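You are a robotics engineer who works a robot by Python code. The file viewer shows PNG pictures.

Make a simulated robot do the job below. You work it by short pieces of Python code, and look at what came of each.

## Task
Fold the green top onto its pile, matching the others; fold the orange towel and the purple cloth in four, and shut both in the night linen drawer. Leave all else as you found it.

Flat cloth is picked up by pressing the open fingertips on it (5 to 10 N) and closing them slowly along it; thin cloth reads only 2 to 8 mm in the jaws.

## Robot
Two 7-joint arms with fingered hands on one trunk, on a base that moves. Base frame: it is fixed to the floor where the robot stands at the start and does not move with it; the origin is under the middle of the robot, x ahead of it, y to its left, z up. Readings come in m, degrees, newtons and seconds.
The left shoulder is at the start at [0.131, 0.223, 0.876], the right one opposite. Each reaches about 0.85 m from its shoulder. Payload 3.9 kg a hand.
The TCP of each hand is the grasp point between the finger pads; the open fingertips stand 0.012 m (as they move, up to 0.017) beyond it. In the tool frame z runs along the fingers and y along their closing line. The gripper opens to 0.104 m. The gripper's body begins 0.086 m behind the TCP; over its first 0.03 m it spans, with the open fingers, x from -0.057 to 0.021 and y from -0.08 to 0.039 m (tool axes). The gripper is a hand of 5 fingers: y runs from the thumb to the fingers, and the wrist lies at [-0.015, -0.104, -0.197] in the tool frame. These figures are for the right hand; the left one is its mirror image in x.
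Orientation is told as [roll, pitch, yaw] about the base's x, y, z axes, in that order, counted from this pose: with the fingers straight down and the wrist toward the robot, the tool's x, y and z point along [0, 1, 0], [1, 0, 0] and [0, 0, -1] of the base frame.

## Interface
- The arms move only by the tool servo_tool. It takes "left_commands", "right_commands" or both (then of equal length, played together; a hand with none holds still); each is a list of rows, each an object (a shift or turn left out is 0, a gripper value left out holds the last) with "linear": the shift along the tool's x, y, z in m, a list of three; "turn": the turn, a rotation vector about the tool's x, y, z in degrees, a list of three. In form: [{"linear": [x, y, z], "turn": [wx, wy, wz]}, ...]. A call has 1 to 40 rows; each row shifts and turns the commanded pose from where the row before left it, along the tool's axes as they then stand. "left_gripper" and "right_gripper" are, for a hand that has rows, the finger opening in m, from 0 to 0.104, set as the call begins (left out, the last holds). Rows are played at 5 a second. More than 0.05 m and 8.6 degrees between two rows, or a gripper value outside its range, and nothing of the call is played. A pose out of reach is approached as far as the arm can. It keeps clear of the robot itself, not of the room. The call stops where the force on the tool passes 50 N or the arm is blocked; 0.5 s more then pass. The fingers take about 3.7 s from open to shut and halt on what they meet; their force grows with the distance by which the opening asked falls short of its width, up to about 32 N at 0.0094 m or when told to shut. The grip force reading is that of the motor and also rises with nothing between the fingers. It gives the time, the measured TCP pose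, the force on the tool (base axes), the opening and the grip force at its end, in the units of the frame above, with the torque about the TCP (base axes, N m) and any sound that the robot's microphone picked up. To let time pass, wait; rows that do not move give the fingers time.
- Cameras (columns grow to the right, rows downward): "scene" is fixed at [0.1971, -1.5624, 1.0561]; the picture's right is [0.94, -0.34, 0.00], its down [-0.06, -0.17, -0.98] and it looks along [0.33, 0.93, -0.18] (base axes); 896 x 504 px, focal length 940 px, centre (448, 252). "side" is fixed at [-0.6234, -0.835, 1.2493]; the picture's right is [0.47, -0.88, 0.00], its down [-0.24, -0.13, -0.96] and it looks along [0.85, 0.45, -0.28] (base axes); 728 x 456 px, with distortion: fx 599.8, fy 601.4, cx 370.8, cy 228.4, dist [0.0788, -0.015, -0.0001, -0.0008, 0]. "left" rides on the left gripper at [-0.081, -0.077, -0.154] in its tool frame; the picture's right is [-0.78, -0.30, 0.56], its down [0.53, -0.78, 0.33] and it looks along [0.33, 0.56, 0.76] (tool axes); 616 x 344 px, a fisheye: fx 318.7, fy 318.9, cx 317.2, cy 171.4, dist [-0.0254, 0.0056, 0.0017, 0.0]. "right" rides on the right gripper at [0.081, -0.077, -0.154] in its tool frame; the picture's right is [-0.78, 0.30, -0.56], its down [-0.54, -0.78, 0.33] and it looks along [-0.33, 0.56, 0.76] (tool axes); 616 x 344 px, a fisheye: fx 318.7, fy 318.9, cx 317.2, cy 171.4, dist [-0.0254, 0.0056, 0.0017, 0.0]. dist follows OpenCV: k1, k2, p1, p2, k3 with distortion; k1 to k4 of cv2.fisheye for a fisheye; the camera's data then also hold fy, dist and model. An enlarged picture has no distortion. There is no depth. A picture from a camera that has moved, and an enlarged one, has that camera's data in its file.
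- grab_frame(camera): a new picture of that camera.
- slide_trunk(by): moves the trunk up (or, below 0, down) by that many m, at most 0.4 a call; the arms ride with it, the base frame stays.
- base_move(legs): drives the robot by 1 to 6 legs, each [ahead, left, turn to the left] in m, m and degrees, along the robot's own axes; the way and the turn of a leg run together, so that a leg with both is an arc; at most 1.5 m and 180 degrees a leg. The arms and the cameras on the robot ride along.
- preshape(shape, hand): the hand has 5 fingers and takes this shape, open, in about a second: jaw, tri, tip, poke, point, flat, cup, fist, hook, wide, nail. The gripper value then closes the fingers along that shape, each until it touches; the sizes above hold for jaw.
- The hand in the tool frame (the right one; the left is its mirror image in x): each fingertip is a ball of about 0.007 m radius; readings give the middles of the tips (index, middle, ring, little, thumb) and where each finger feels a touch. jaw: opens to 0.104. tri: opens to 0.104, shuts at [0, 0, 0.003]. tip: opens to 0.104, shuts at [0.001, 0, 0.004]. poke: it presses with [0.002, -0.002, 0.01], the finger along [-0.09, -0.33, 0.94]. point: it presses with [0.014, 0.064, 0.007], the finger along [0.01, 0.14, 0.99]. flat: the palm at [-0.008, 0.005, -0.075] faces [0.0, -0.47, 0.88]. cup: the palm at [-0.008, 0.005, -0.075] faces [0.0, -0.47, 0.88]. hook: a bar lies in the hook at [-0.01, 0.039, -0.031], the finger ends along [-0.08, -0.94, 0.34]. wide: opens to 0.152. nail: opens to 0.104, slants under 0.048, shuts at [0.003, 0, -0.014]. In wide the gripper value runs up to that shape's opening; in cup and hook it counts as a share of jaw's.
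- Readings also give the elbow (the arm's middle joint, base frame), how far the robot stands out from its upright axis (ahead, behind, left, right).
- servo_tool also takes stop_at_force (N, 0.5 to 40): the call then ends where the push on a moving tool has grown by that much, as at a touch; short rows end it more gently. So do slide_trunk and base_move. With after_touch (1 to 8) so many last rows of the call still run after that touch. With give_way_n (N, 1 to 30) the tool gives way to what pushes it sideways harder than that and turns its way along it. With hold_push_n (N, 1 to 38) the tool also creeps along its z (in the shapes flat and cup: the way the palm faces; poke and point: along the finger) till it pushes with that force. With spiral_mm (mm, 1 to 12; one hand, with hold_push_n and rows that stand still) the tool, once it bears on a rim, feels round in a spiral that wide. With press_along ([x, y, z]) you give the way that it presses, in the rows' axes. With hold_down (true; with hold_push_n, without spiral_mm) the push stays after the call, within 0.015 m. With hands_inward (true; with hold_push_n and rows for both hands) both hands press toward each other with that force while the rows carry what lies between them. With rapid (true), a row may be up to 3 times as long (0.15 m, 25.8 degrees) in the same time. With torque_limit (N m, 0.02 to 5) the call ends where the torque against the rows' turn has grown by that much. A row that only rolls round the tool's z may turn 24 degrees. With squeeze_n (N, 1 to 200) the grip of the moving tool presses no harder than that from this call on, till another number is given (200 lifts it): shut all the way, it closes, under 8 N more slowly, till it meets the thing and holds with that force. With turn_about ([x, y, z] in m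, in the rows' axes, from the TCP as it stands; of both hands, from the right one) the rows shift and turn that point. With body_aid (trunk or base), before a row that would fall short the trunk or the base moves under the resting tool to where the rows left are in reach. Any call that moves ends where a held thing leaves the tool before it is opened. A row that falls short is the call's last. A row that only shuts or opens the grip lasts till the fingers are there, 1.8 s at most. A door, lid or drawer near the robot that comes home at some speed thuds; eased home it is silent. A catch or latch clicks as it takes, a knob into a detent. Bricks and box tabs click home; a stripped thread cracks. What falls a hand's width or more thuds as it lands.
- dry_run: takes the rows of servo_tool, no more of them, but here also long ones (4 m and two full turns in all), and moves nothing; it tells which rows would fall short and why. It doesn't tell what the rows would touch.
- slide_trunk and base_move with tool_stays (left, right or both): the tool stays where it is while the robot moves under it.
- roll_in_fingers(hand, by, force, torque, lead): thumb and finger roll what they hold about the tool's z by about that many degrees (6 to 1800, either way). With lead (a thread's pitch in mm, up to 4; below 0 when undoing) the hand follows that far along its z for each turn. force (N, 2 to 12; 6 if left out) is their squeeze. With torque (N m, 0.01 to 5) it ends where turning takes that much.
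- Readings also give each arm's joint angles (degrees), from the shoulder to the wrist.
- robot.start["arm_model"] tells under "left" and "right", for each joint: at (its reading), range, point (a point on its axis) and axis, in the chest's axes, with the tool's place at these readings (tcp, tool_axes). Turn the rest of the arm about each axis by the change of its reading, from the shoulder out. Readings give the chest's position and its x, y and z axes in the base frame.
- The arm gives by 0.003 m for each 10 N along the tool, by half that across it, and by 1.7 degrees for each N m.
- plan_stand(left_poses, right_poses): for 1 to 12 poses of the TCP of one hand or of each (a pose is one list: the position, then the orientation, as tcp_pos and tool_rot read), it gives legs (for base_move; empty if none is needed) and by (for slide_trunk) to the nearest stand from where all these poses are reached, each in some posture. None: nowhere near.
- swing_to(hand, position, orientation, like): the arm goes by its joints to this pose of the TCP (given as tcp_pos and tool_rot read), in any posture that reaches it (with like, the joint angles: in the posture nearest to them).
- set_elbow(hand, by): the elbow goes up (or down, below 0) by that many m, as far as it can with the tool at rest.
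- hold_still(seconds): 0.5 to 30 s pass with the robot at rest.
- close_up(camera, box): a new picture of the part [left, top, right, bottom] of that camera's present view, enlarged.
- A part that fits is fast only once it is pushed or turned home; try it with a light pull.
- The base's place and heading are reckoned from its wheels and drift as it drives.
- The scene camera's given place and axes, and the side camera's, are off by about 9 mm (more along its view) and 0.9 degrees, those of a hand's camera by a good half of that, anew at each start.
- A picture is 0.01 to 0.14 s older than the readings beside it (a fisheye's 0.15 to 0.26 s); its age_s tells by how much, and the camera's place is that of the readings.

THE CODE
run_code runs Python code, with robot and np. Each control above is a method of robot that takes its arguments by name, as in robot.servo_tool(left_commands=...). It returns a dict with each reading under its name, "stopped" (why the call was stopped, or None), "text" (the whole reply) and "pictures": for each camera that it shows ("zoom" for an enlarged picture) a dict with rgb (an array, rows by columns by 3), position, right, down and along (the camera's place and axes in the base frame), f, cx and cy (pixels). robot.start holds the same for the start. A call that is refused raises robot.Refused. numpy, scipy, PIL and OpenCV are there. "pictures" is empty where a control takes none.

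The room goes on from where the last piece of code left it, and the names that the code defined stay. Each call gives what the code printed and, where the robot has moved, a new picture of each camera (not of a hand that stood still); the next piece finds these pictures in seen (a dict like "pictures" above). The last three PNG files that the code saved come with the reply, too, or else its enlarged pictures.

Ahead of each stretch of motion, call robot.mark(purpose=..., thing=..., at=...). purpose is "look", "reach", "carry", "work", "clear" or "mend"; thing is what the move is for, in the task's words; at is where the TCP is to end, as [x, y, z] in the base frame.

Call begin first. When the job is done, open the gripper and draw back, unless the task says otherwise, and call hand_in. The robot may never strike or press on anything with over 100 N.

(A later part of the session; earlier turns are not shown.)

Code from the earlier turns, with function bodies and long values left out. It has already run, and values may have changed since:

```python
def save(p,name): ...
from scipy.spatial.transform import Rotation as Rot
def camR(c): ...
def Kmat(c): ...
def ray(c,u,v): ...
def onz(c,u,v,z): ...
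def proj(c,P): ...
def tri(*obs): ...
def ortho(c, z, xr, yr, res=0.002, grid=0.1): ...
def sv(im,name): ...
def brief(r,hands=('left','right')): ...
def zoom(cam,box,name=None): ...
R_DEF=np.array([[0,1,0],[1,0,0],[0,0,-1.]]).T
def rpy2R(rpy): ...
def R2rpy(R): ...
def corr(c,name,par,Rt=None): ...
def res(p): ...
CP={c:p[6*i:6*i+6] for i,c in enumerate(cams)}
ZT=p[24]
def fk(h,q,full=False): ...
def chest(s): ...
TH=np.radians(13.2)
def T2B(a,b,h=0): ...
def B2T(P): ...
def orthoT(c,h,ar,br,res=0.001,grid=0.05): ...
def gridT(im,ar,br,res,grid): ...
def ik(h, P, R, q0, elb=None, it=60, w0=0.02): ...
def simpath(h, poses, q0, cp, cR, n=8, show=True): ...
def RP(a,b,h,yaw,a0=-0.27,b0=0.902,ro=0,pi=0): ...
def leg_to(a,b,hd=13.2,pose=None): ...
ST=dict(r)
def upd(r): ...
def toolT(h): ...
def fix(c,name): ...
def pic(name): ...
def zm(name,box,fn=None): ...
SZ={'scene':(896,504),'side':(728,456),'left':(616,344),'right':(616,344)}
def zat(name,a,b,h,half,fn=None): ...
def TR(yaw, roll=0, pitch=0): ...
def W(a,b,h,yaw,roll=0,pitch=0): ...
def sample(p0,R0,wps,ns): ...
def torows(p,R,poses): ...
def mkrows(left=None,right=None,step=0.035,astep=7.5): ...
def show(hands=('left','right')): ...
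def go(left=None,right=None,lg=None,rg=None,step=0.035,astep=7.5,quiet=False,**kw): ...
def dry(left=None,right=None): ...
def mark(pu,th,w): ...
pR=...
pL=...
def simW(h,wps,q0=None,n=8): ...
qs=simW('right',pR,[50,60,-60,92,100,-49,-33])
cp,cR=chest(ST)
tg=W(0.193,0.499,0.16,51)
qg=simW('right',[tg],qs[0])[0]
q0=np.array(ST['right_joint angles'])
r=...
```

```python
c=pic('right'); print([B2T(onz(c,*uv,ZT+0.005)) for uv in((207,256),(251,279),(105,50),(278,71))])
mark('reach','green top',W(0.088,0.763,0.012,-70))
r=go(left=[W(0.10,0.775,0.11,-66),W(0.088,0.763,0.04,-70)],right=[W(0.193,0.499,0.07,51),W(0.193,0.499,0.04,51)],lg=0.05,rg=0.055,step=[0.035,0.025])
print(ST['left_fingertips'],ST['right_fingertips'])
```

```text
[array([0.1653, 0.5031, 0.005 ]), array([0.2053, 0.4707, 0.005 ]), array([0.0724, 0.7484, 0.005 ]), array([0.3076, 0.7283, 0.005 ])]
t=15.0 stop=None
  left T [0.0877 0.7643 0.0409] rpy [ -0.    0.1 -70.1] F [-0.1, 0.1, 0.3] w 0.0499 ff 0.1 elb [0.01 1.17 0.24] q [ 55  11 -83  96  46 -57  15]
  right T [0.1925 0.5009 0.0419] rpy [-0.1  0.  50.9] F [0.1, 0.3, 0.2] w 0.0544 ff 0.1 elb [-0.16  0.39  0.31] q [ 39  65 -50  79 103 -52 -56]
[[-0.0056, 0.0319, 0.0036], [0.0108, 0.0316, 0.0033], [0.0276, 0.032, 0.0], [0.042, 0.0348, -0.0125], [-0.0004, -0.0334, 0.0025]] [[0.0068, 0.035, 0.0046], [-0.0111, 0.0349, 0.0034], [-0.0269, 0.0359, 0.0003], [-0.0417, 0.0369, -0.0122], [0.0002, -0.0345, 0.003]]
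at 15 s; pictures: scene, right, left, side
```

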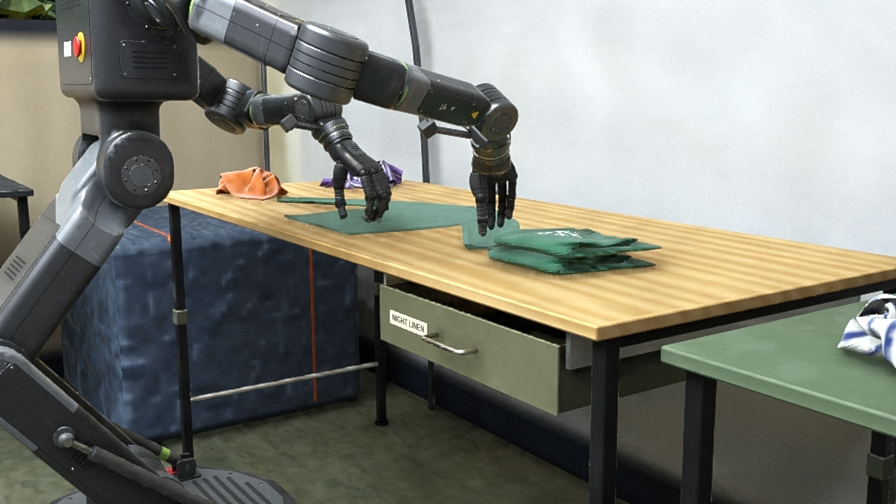

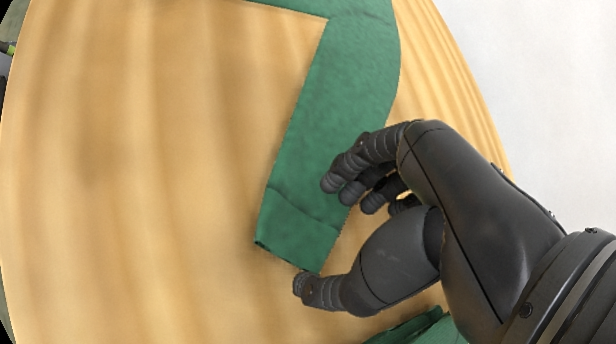

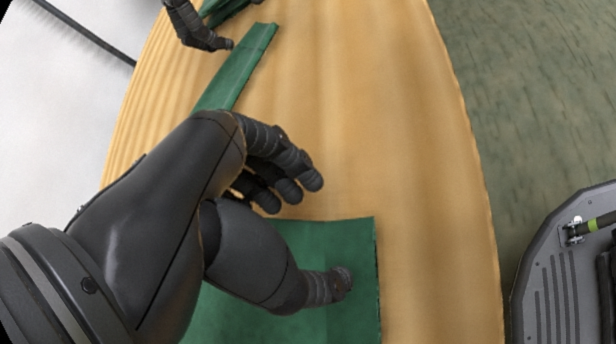

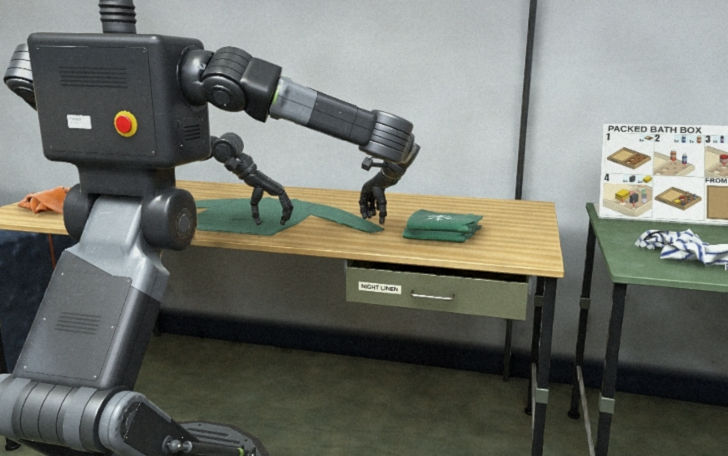

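```python
def Z(n): return [{'linear':[0,0,0],'turn':[0,0,0]} for _ in range(n)]
mark('reach','green top',W(0.193,0.499,0.012,51))
r=upd(robot.servo_tool(left_commands=Z(14),right_commands=Z(14),hold_push_n=7))
show(); print(r['text'])
```

```text
t=18.2 stop=None
  left T [0.087  0.7633 0.0154] rpy [  0.1   0.  -70.1] F [-0.4, 0.6, 6.8] w 0.051 ff 0.0 elb [0.   1.16 0.23] q [ 53  10 -84  93  44 -54  13]
  right T [0.1924 0.5013 0.0153] rpy [-0.3 -0.6 50.9] F [-0.2, -0.6, 6.4] w 0.0541 ff 0.1 elb [-0.15  0.4   0.3 ] q [ 37  63 -50  76 104 -50 -60]
t: 18.2
left_tcp_pos: [0.6519, 0.145, 0.7921]
left_tool_rot: [0.1, 0.0, -56.9]
left_contact_force: [-0.4, 0.6, 6.8]
left_mean force: [-0.13, 0.13, 2.42]
left_moment: [0.19, 0.11, 0.0]
left_grip_width: 0.051
left_finger_force: 0.0
left_shape: jaw
left_fingertips: [[-0.0056, 0.0319, 0.0036], [0.0108, 0.0316, 0.0033], [0.0276, 0.032, 0.0], [0.042, 0.0348, -0.0125], [-0.0006, -0.0343, 0.0027]]
left_touch: [[-0.0111, 0.0339, 0.0122], -, -, -, -]
left_joint angles: [52.9, 10.2, -84.0, 92.6, 44.4, -53.7, 13.1]
left_elbow: [0.476, 0.515, 1.002]
right_tcp_pos: [0.8143, -0.086, 0.792]
right_tool_rot: [-0.3, -0.6, 64.1]
right_contact_force: [-0.2, -0.6, 6.4]
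right_mean force: [0.17, -0.24, 2.17]
right_moment: [0.19, -0.08, 0.03]
right_grip_width: 0.0541
right_finger_force: 0.1
right_shape: jaw
right_fingertips: [[0.0057, 0.0333, 0.0043], [-0.0108, 0.0345, 0.0042], [-0.0269, 0.0359, 0.0003], [-0.0417, 0.0369, -0.0122], [0.0002, -0.0345, 0.003]]
right_joint angles: [36.6, 62.6, -49.7, 75.5, 103.7, -50.5, -60.1]
right_elbow: [0.501, -0.268, 1.076]
left joints allow a turn about the tool's z of: [100.0, -80.0]
right joints allow a turn about the tool's z of: [30.0, -110.0]
trunk travel left (down, up): [-0.316, 0.075]
robot x, y, heading: [0.2736, 0.1974, 12.9]
stands out: [0.54, 0.36, 0.32, 0.58]
chest position: [0.2456, 0.1917, 1.2028]
chest axes: [[0.9743, 0.2242, -0.021], [-0.2242, 0.9745, 0.0015], [0.0209, 0.0032, 0.9998]]
at 18 s; pictures: scene, right, left, side
```

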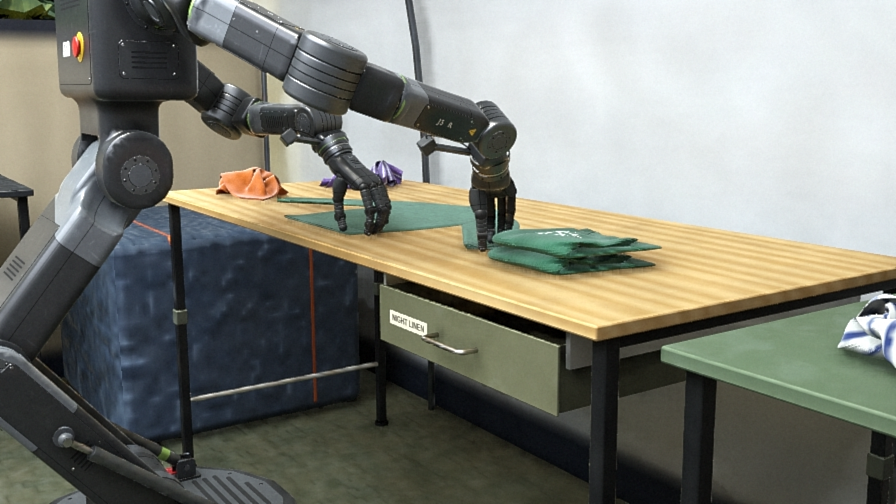

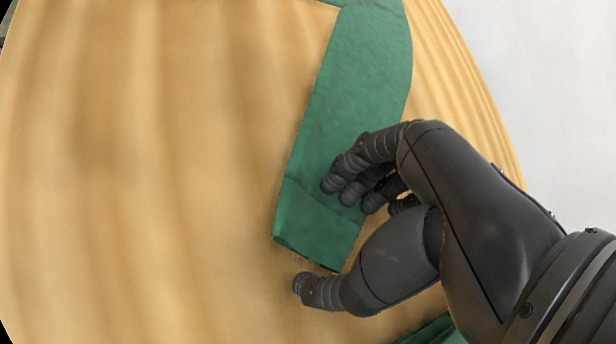

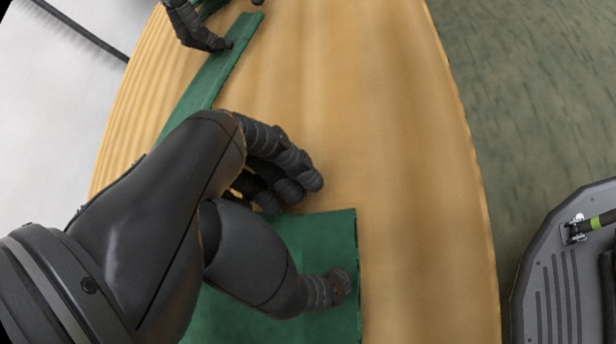

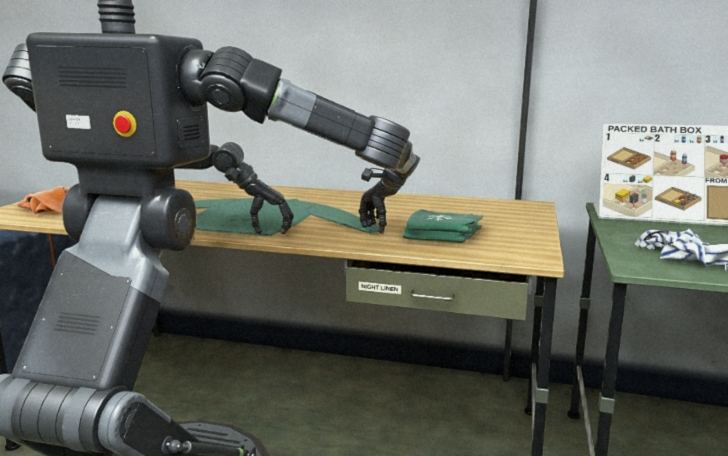

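```python
mark('work','green top',W(0.193,0.499,0.012,51))
r=upd(robot.servo_tool(left_commands=Z(13),right_commands=Z(13),left_gripper=0.0,right_gripper=0.0,hold_push_n=7))
show(); print({k:r.get(k) for k in('left_fingertips','right_fingertips','left_touch','right_touch')})
zm('right',[230,150,390,310],'a.png'); zm('left',[250,140,410,300],'b.png');
```

```text
t=23.4 stop=None
  left T [0.0872 0.7634 0.016 ] rpy [  0.2   0.  -70.1] F [-0.4, 1.0, 7.0] w 0.0 ff 31.6 elb [0.   1.16 0.23] q [ 53  10 -84  93  44 -54  13]
  right T [0.1928 0.5008 0.0162] rpy [-0.3 -0.3 50.8] F [0.0, -0.4, 7.1] w 0.0 ff 31.6 elb [-0.15  0.4   0.3 ] q [ 37  63 -50  76 103 -51 -60]
{'left_fingertips': [[-0.006, 0.002, 0.0038], [0.0117, 0.0034, 0.0039], [0.0265, -0.001, 0.0012], [0.0418, 0.0023, -0.0124], [0.0008, -0.0107, 0.0026]], 'right_fingertips': [[0.0067, 0.0049, 0.0046], [-0.0076, 0.0038, 0.0039], [-0.0264, -0.0007, 0.0012], [-0.0426, 0.0017, -0.0124], [0.0008, -0.0081, 0.0039]], 'left_touch': None, 'right_touch': None}
at 23 s; pictures: scene, right, left, side, a.png, b.png
```

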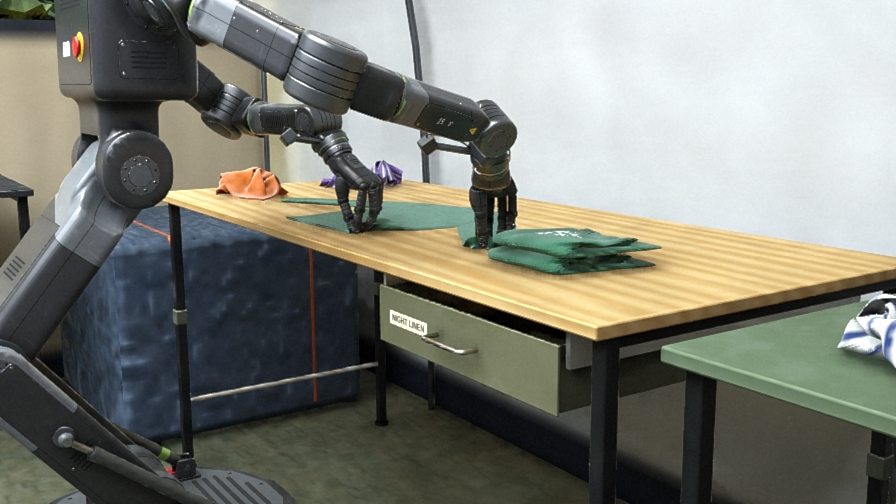

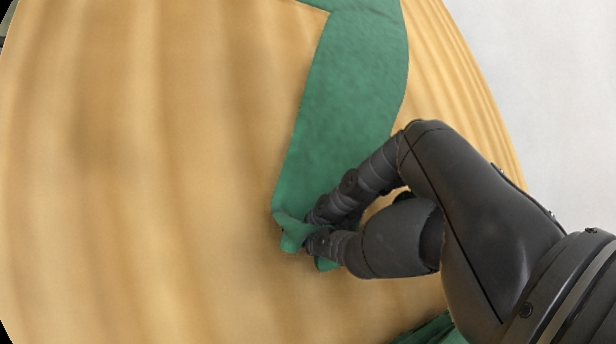

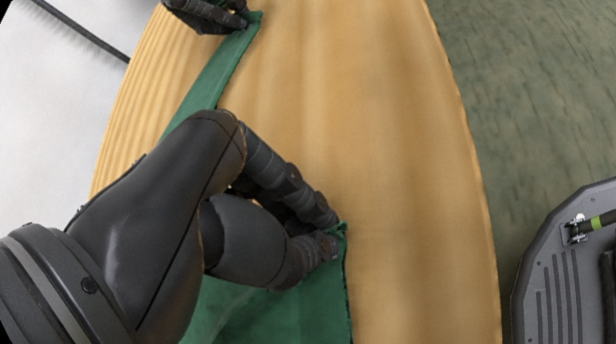

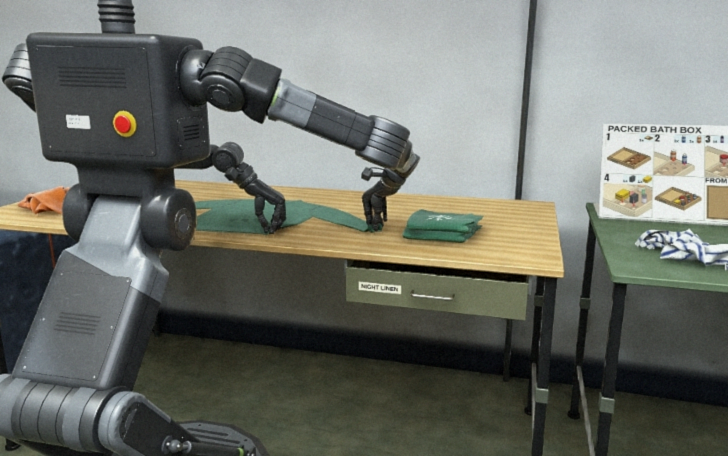

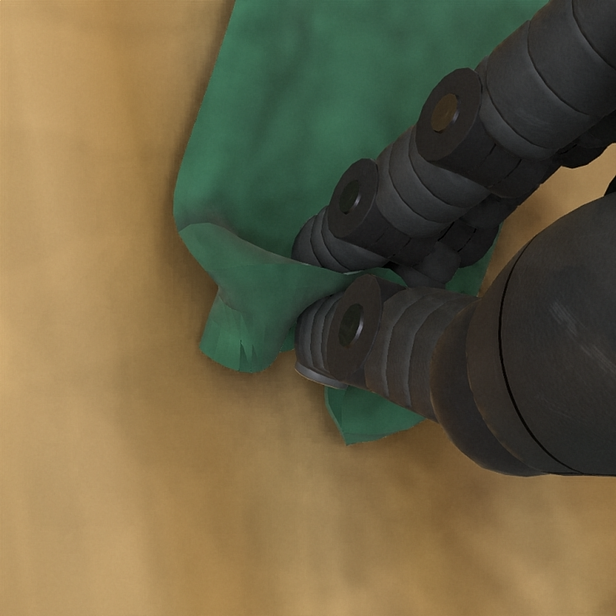

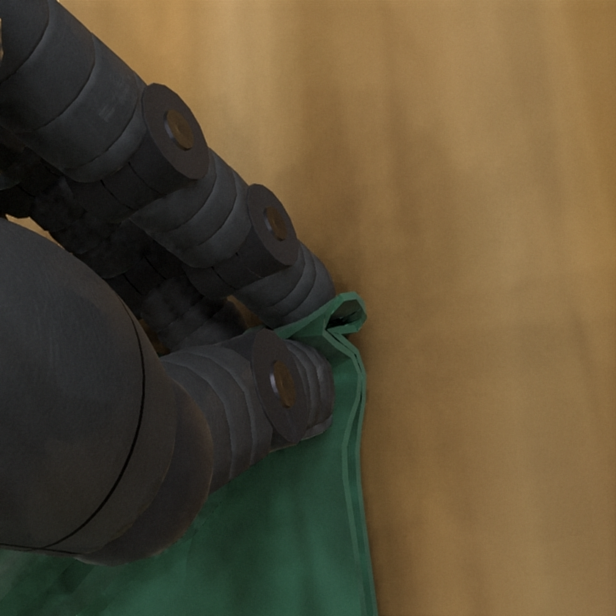

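```python
mark('work','green top',W(0.205,0.81,0.295,70))
r=go(left=[W(0.088,0.765,0.022,-72),W(0.088,0.775,0.035,-76,0,-8),W(0.088,0.80,0.055,-80,0,-18)],
     right=[W(0.20,0.59,0.125,56),W(0.205,0.71,0.225,64),W(0.205,0.81,0.295,70)],step=0.022)
zat('scene',0.25,0.85,0.12,0.35,'a.png'); zat('side',0.25,0.8,0.12,0.4,'b.png');
```

```text
t=28.9 stop=None
  left T [0.0879 0.801  0.051 ] rpy [ -0.2 -18.1 -79.7] F [-0.4, 0.2, -0.1] w 0.0 ff 31.7 elb [-0.02  1.25  0.23] q [ 52  26 -83 102  61 -32  -8]
  right T [0.2046 0.8103 0.2899] rpy [ 0.3  0.3 70.4] F [0.3, 0.2, -0.1] w 0.0 ff 31.8 elb [0.01 0.5  0.36] q [ 75  36 -54  97  89 -81 -15]
at 29 s; pictures: scene, right, left, side, a.png, b.png
```

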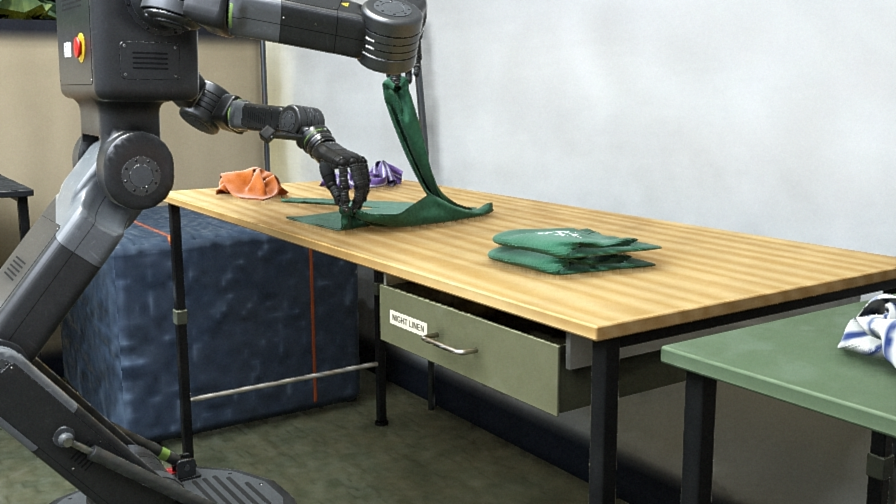

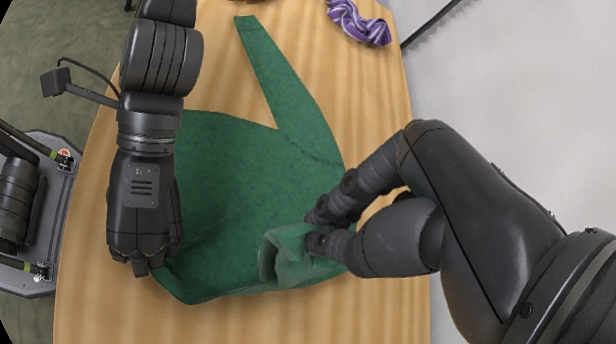

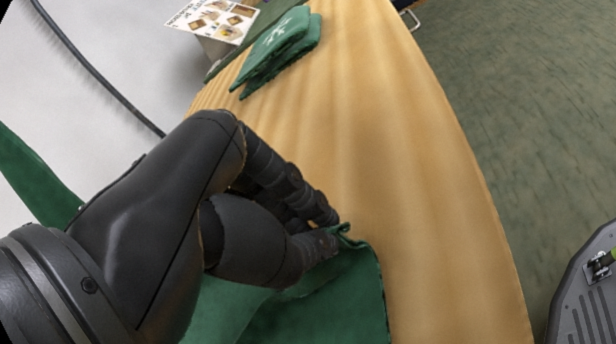

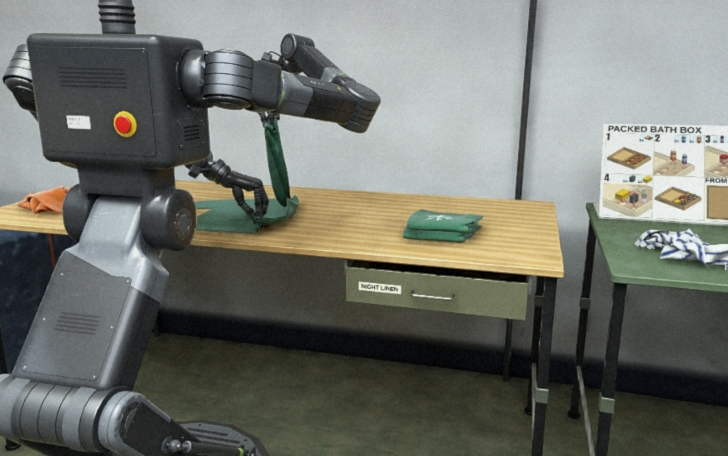

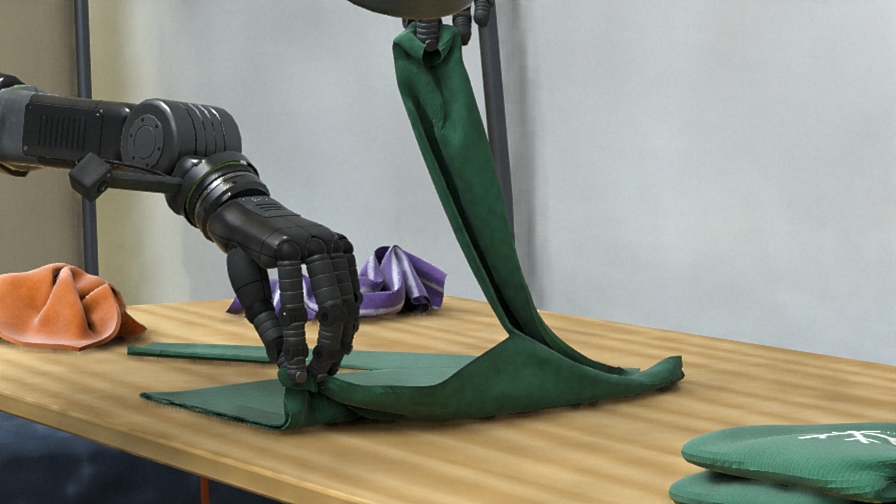

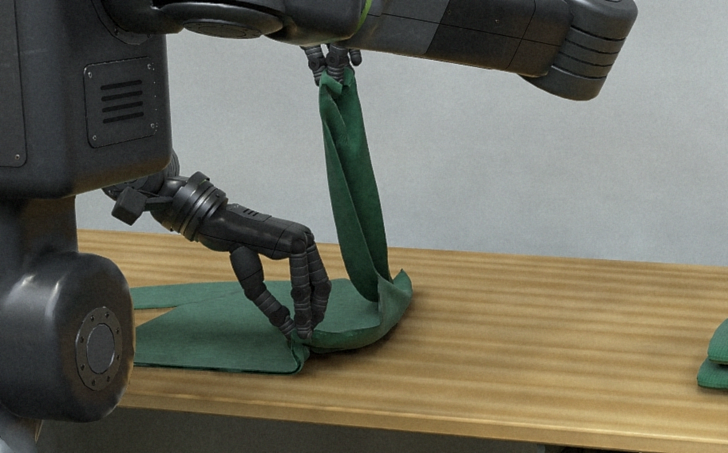

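```python
zz=zm('right',[100,40,400,340],'b.png')
sv(orthoT(zz,0.008,(-0.05,0.6),(0.6,1.4)),'a.png')
```

```text
at 29 s; pictures: b.png, a.png
```

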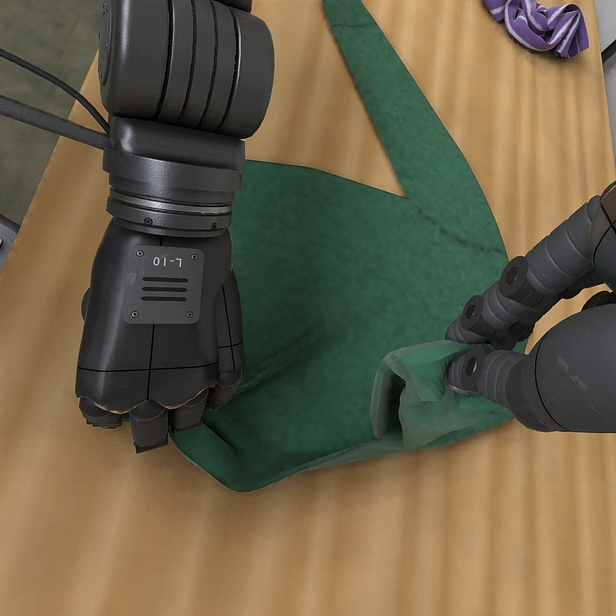

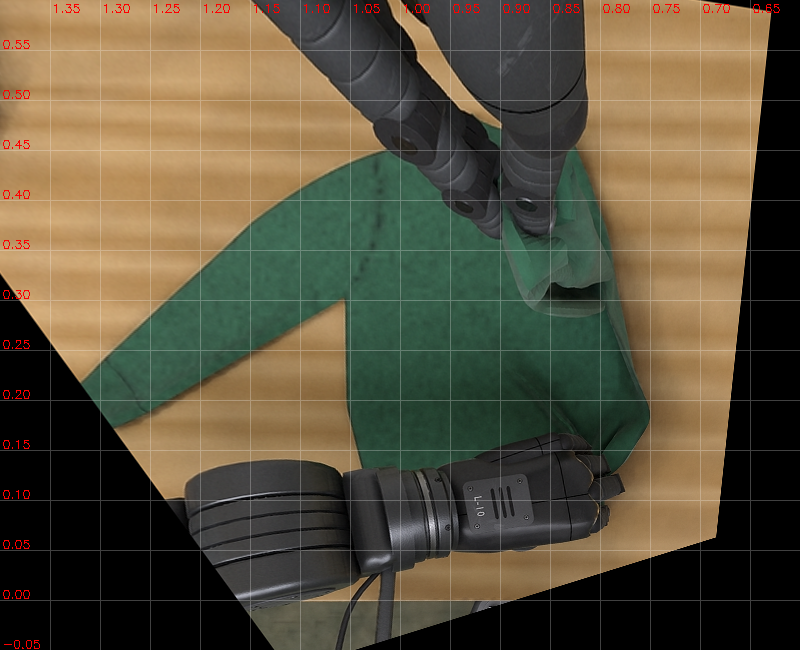

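```python
mark('work','green top',W(0.215,0.965,0.20,72))
r=go(left=[W(0.083,0.825,0.052,-80,0,-24),W(0.08,0.845,0.035,-80,0,-28)],
     right=[W(0.21,0.89,0.265,72),W(0.215,0.965,0.20,72)],step=0.02)
zat('scene',0.25,0.85,0.10,0.3,'a.png'); zat('side',0.25,0.85,0.08,0.3,'b.png');
sv(orthoT(pic('right'),0.008,(-0.05,0.6),(0.6,1.4)),'c.png')
```

```text
t=32.3 stop=None
  left T [0.0802 0.846  0.0349] rpy [  0.3 -27.9 -80.2] F [-0.5, 0.1, 0.1] w 0.0 ff 31.8 elb [-0.04  1.3   0.25] q [ 51  36 -89 103  85 -13 -36]
  right T [0.216  0.9654 0.2007] rpy [-0.1 -0.3 71.6] F [0.1, 0.0, -0.1] w 0.0 ff 32.1 elb [0.04 0.61 0.32] q [ 71  16 -65  86  74 -69  -9]
at 32 s; pictures: scene, right, left, side, a.png, b.png, c.png
```

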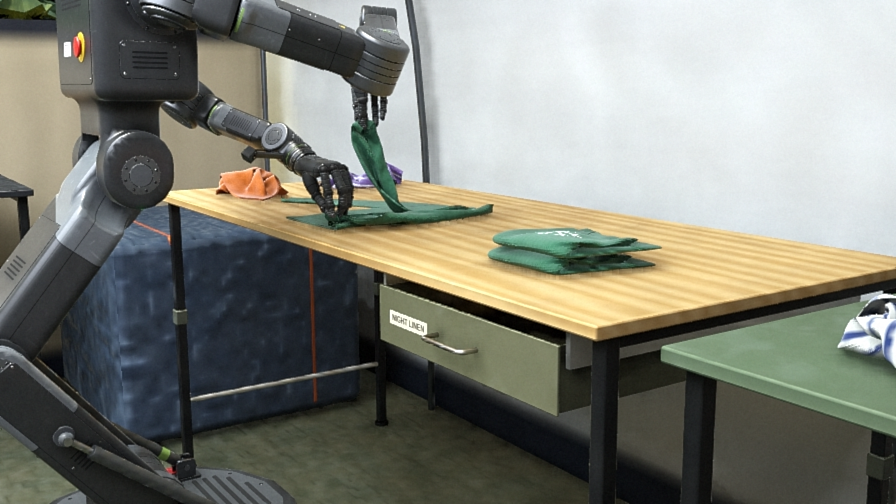

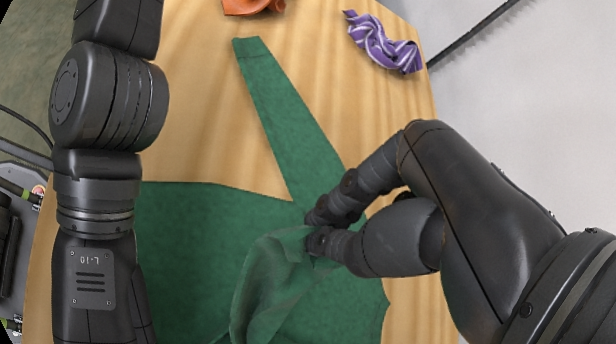

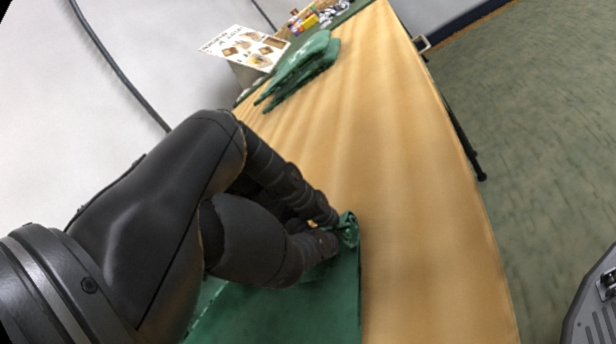

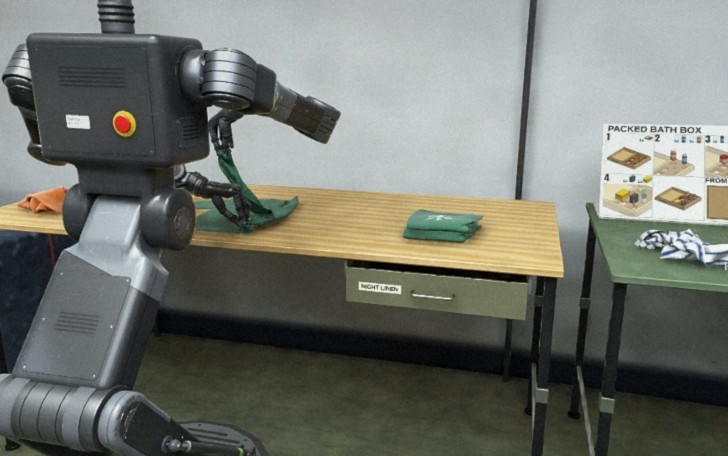

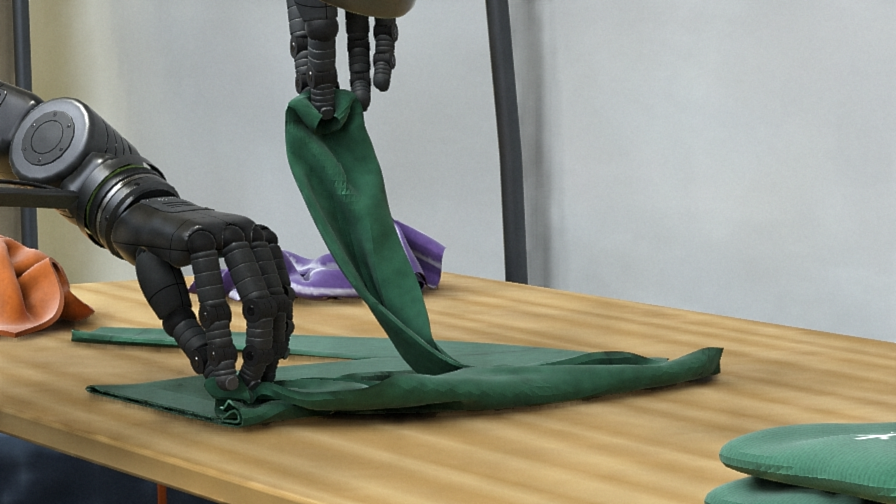

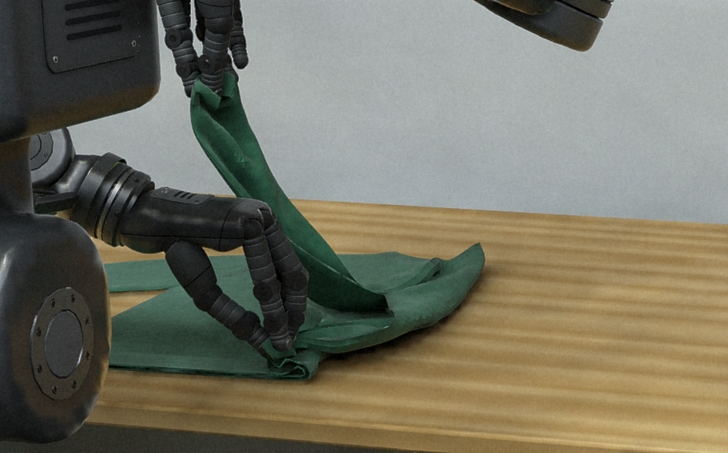

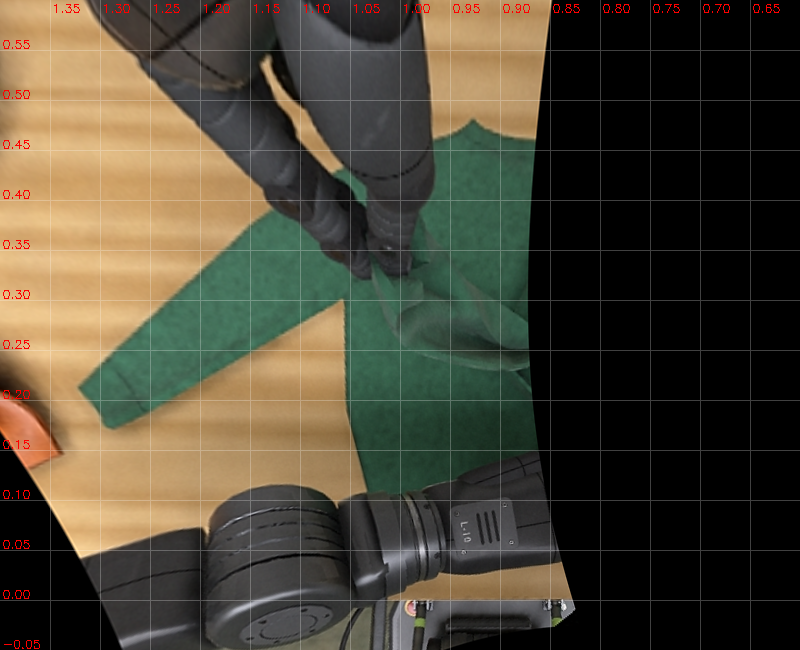

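```python
za=zat('scene',0.25,0.85,0.10,0.3); zb=zat('side',0.25,0.85,0.08,0.3)
for n,(u,v) in dict(tip=((722,348),(480,244)),hemfold=((240,425),(309,378)),pinchR=((322,112),(208,90))).items():
    P,e=tri((za,*u),(zb,*v)); print(n,B2T(P),e)
sv(orthoT(zb,0.012,(-0.05,0.6),(0.6,1.2)),'a.png')
zl_=zm('left',[270,150,430,310],'b.png')
print(B2T(onz(pic('left'),358,225,ZT+0.01)))
```

```text
tip [0.4649 0.8344 0.0212] [0.0013, 0.0013]
hemfold [0.0763 0.8188 0.0036] [0.0003, 0.0003]
pinchR [0.2185 0.9644 0.1908] [0.0011, 0.0011]
[0.0661 0.8299 0.01  ]
at 32 s; pictures: a.png, b.png
```

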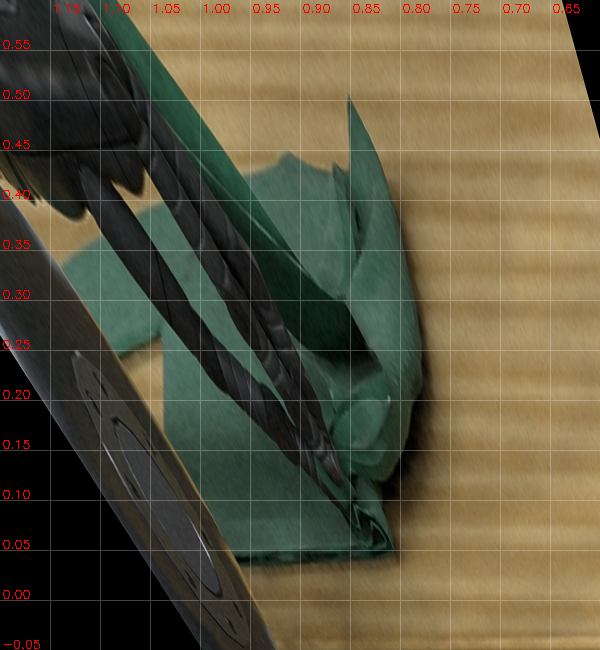

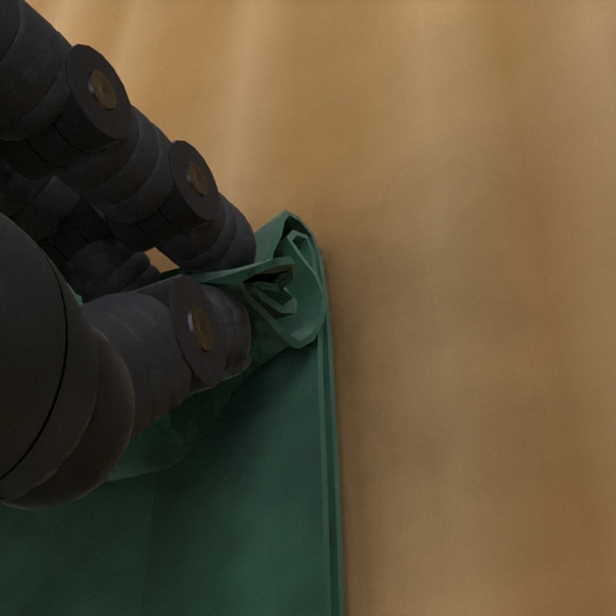

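```python
mark('work','green top',W(0.27,1.07,0.145,72))
r=go(right=[W(0.25,1.02,0.185,72),W(0.27,1.07,0.145,72)],step=0.018)
za=zat('scene',0.25,0.85,0.08,0.3,'a.png'); zb=zat('side',0.25,0.85,0.05,0.28,'b.png');
sv(np.hstack([orthoT(pic('right'),0.008,(-0.05,0.6),(0.7,1.4)),orthoT(zb,0.012,(-0.05,0.6),(0.6,1.2))]),'c.png')
```

```text
t=34.4 stop=None
  right T [0.269  1.0704 0.1443] rpy [ 0.1  0.3 72.2] F [0.4, -0.1, 0.2] w 0.0 ff 31.7 elb [0.05 0.73 0.34] q [ 76  -6 -76  50  81 -57 -23]
at 35 s; pictures: scene, right, side, a.png, b.png, c.png
```

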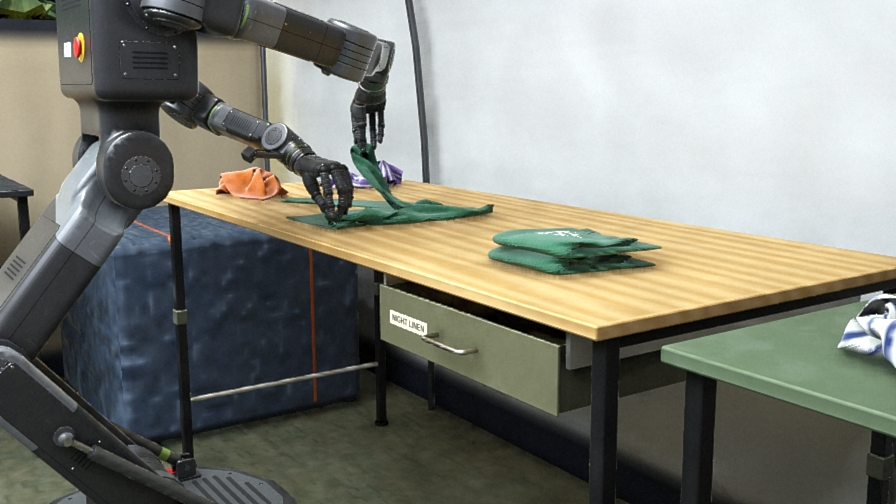

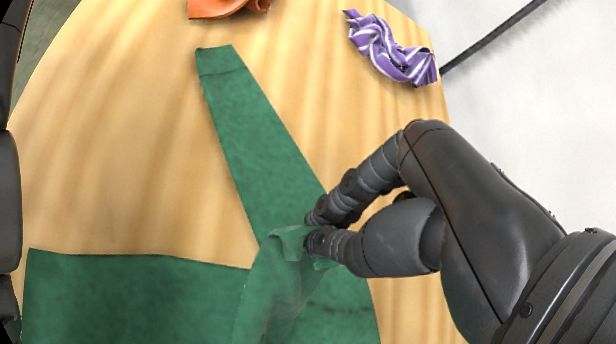

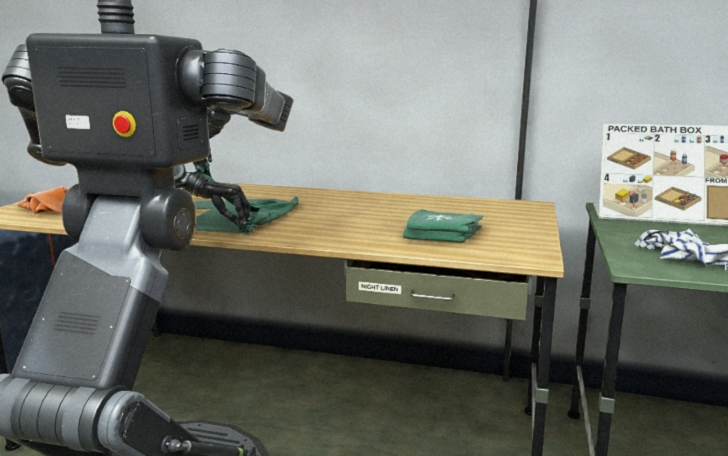

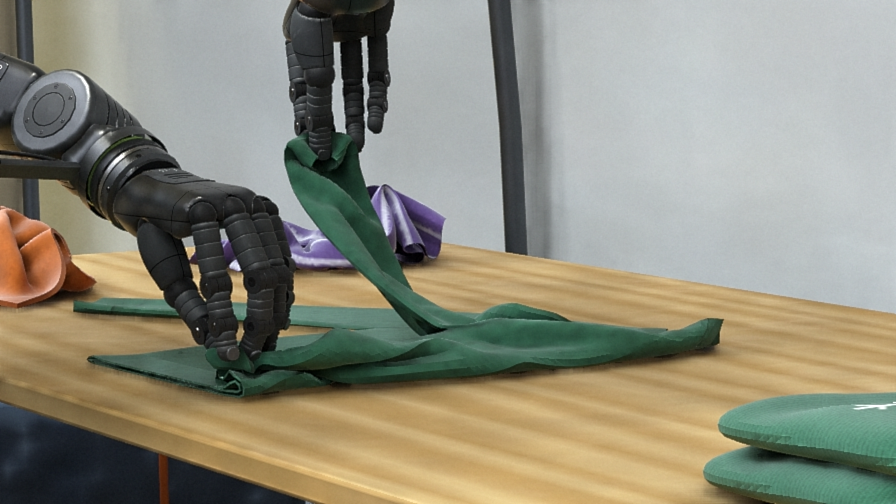

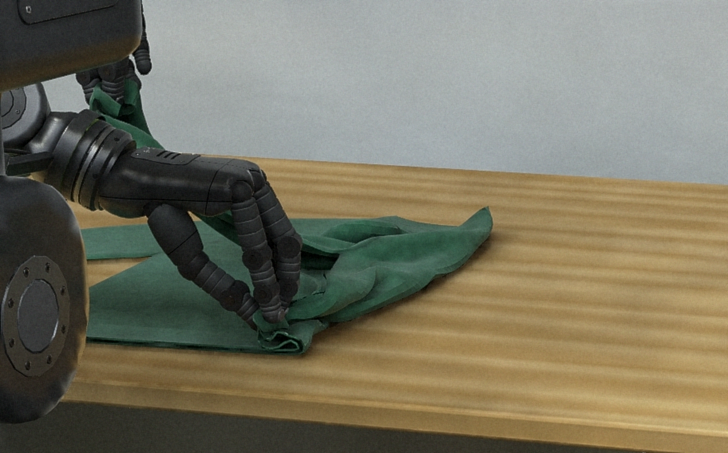

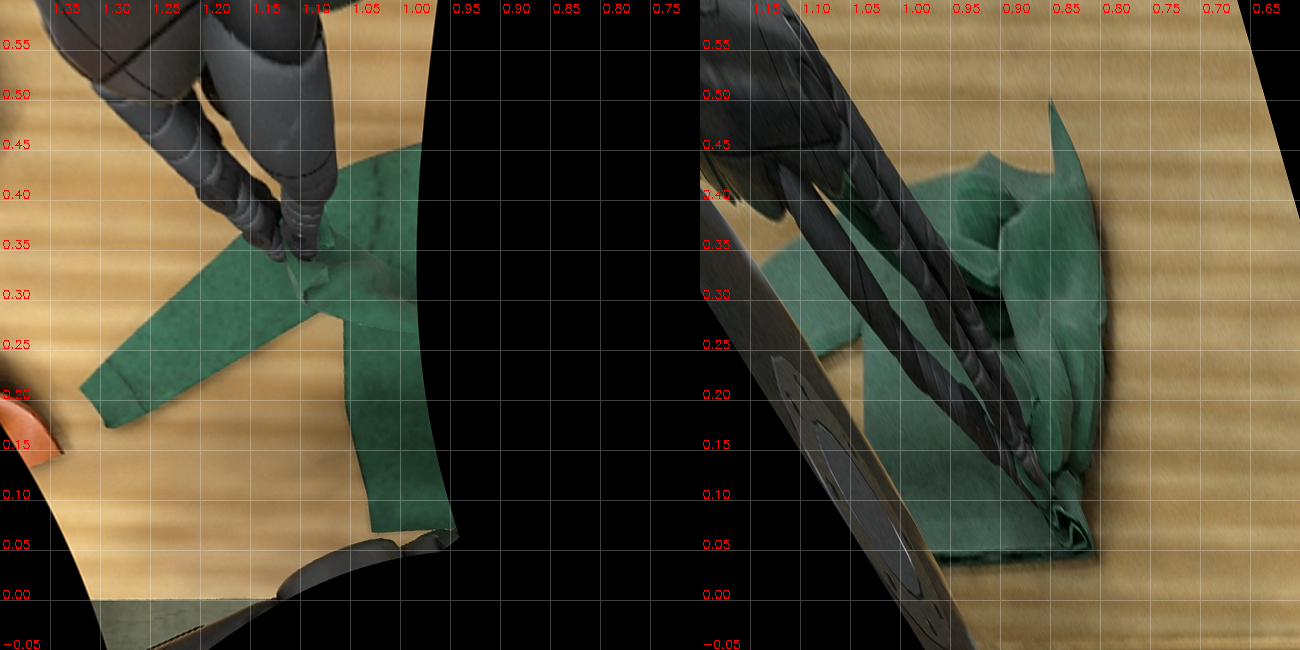

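```python
mark('clear','green top',W(0.10,1.14,0.25,-70))
r=go(left=[W(0.08,0.846,0.036,-80,0,-28)]*4+[W(0.078,0.875,0.065,-80,0,-26)],lg=0.035,step=0.014,quiet=True)
r=go(left=[W(0.05,0.98,0.12,-76,0,-14),W(0.07,1.2,0.2,-65,0,0)],lg=0.055,step=0.035)
za=zat('scene',0.25,0.85,0.05,0.3,'a.png'); zb=zat('side',0.25,0.85,0.05,0.28,'b.png');
```

```text
t=40.3 stop=None
  left T [0.0695 1.1991 0.1991] rpy [ -0.1  -0.3 -64.9] F [-0.1, 0.1, 0.0] w 0.0544 ff 0.0 elb [-0.22  1.45  0.42] q [ 69  88 -72 122 109 -55 -38]
at 40 s; pictures: scene, left, side, a.png, b.png
```

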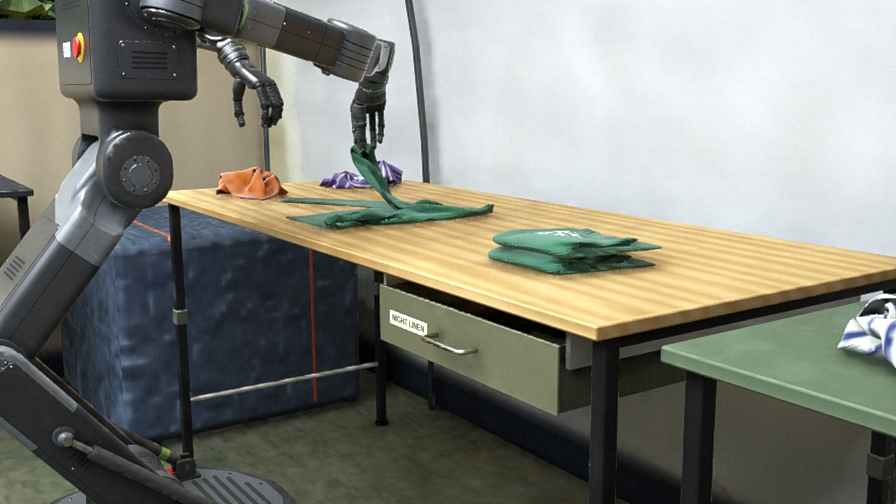

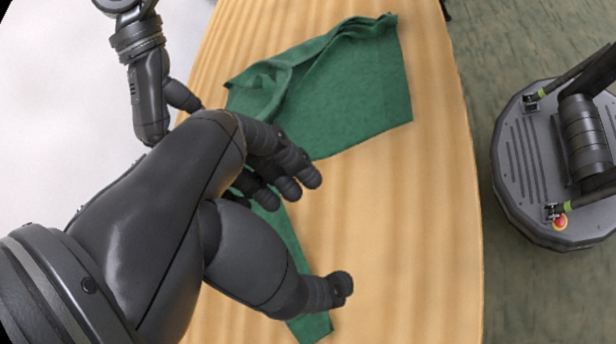

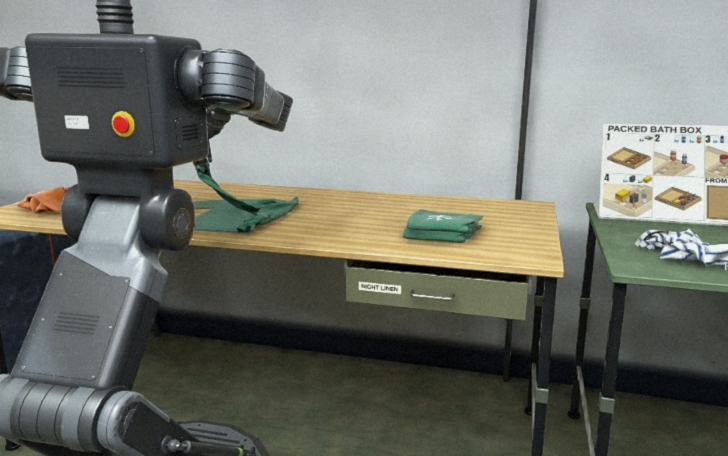

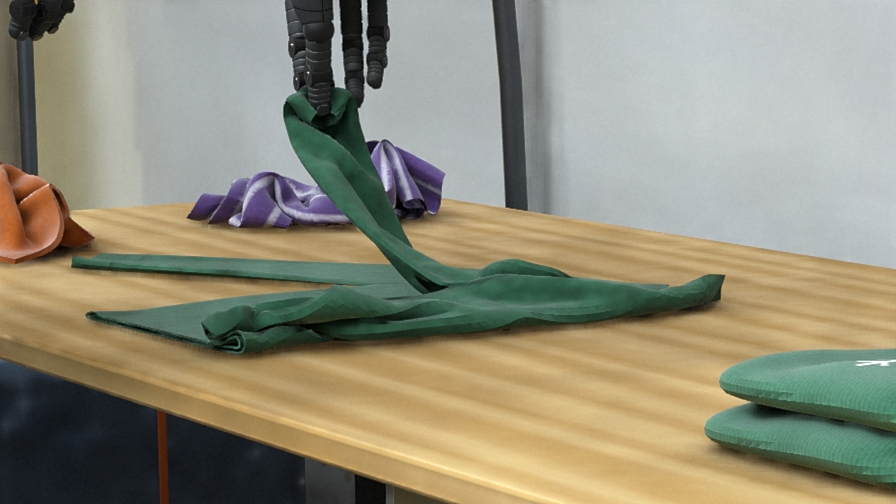

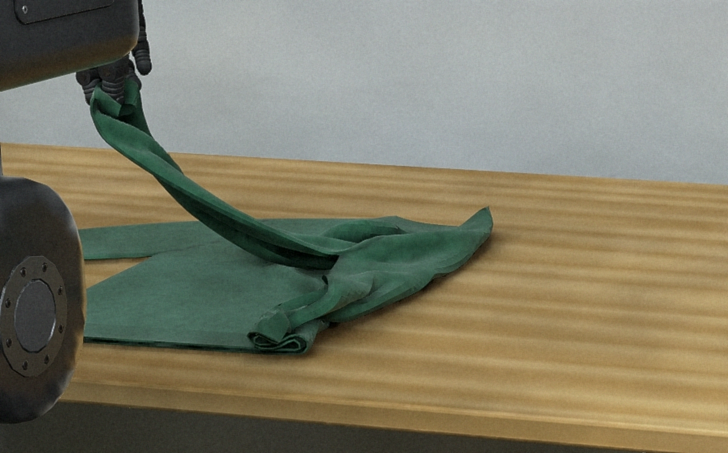

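```python
zz=zm('left',[210,0,430,170],'a.png')
sv(orthoT(zz,0.008,(-0.0,0.55),(0.7,1.2),0.0007),'b.png')
```

```text
at 40 s; pictures: a.png, b.png
```

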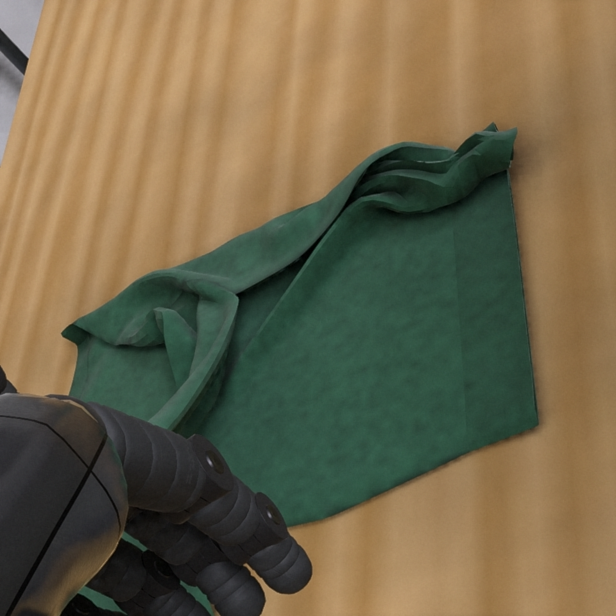

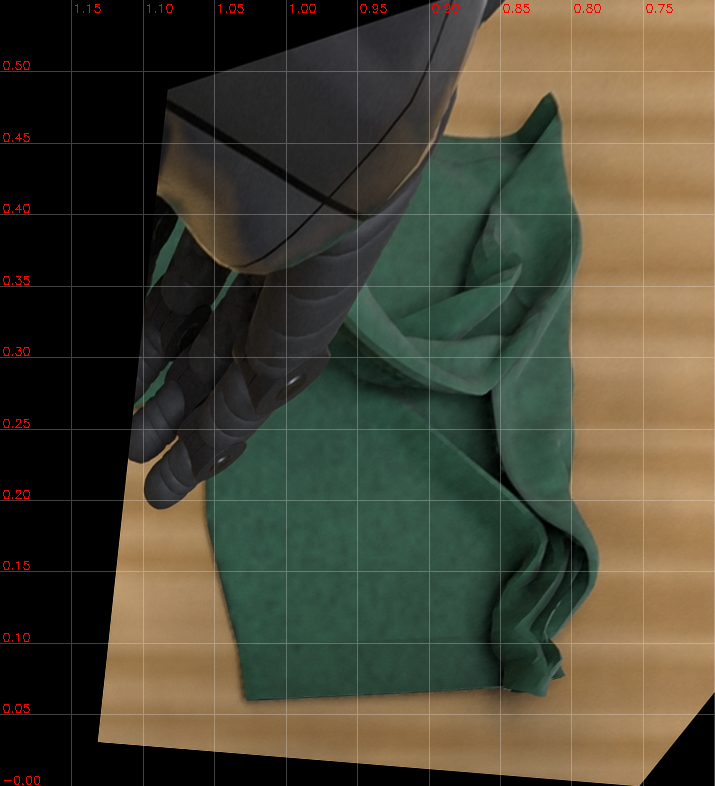

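```python
mark('work','green top',W(0.112,0.885,0.035,15))
r=go(right=[W(0.235,1.01,0.165,62),W(0.18,0.945,0.135,42),W(0.135,0.90,0.075,24),W(0.112,0.885,0.035,15)],step=0.02)
za=zat('scene',0.25,0.85,0.05,0.3,'a.png'); 
zz=zm('left',[210,0,430,170],'b.png')
sv(orthoT(zz,0.008,(-0.0,0.55),(0.7,1.2),0.0007),'c.png')
```

```text
t=44.8 stop=None
  right T [0.1132 0.8848 0.0348] rpy [ 0.1  0.1 15. ] F [0.5, -0.2, 0.0] w 0.0 ff 32.0 elb [-0.02  0.54  0.25] q [ 54  28 -88 115  19 -78  75]
at 45 s; pictures: scene, right, side, a.png, b.png, c.png
```

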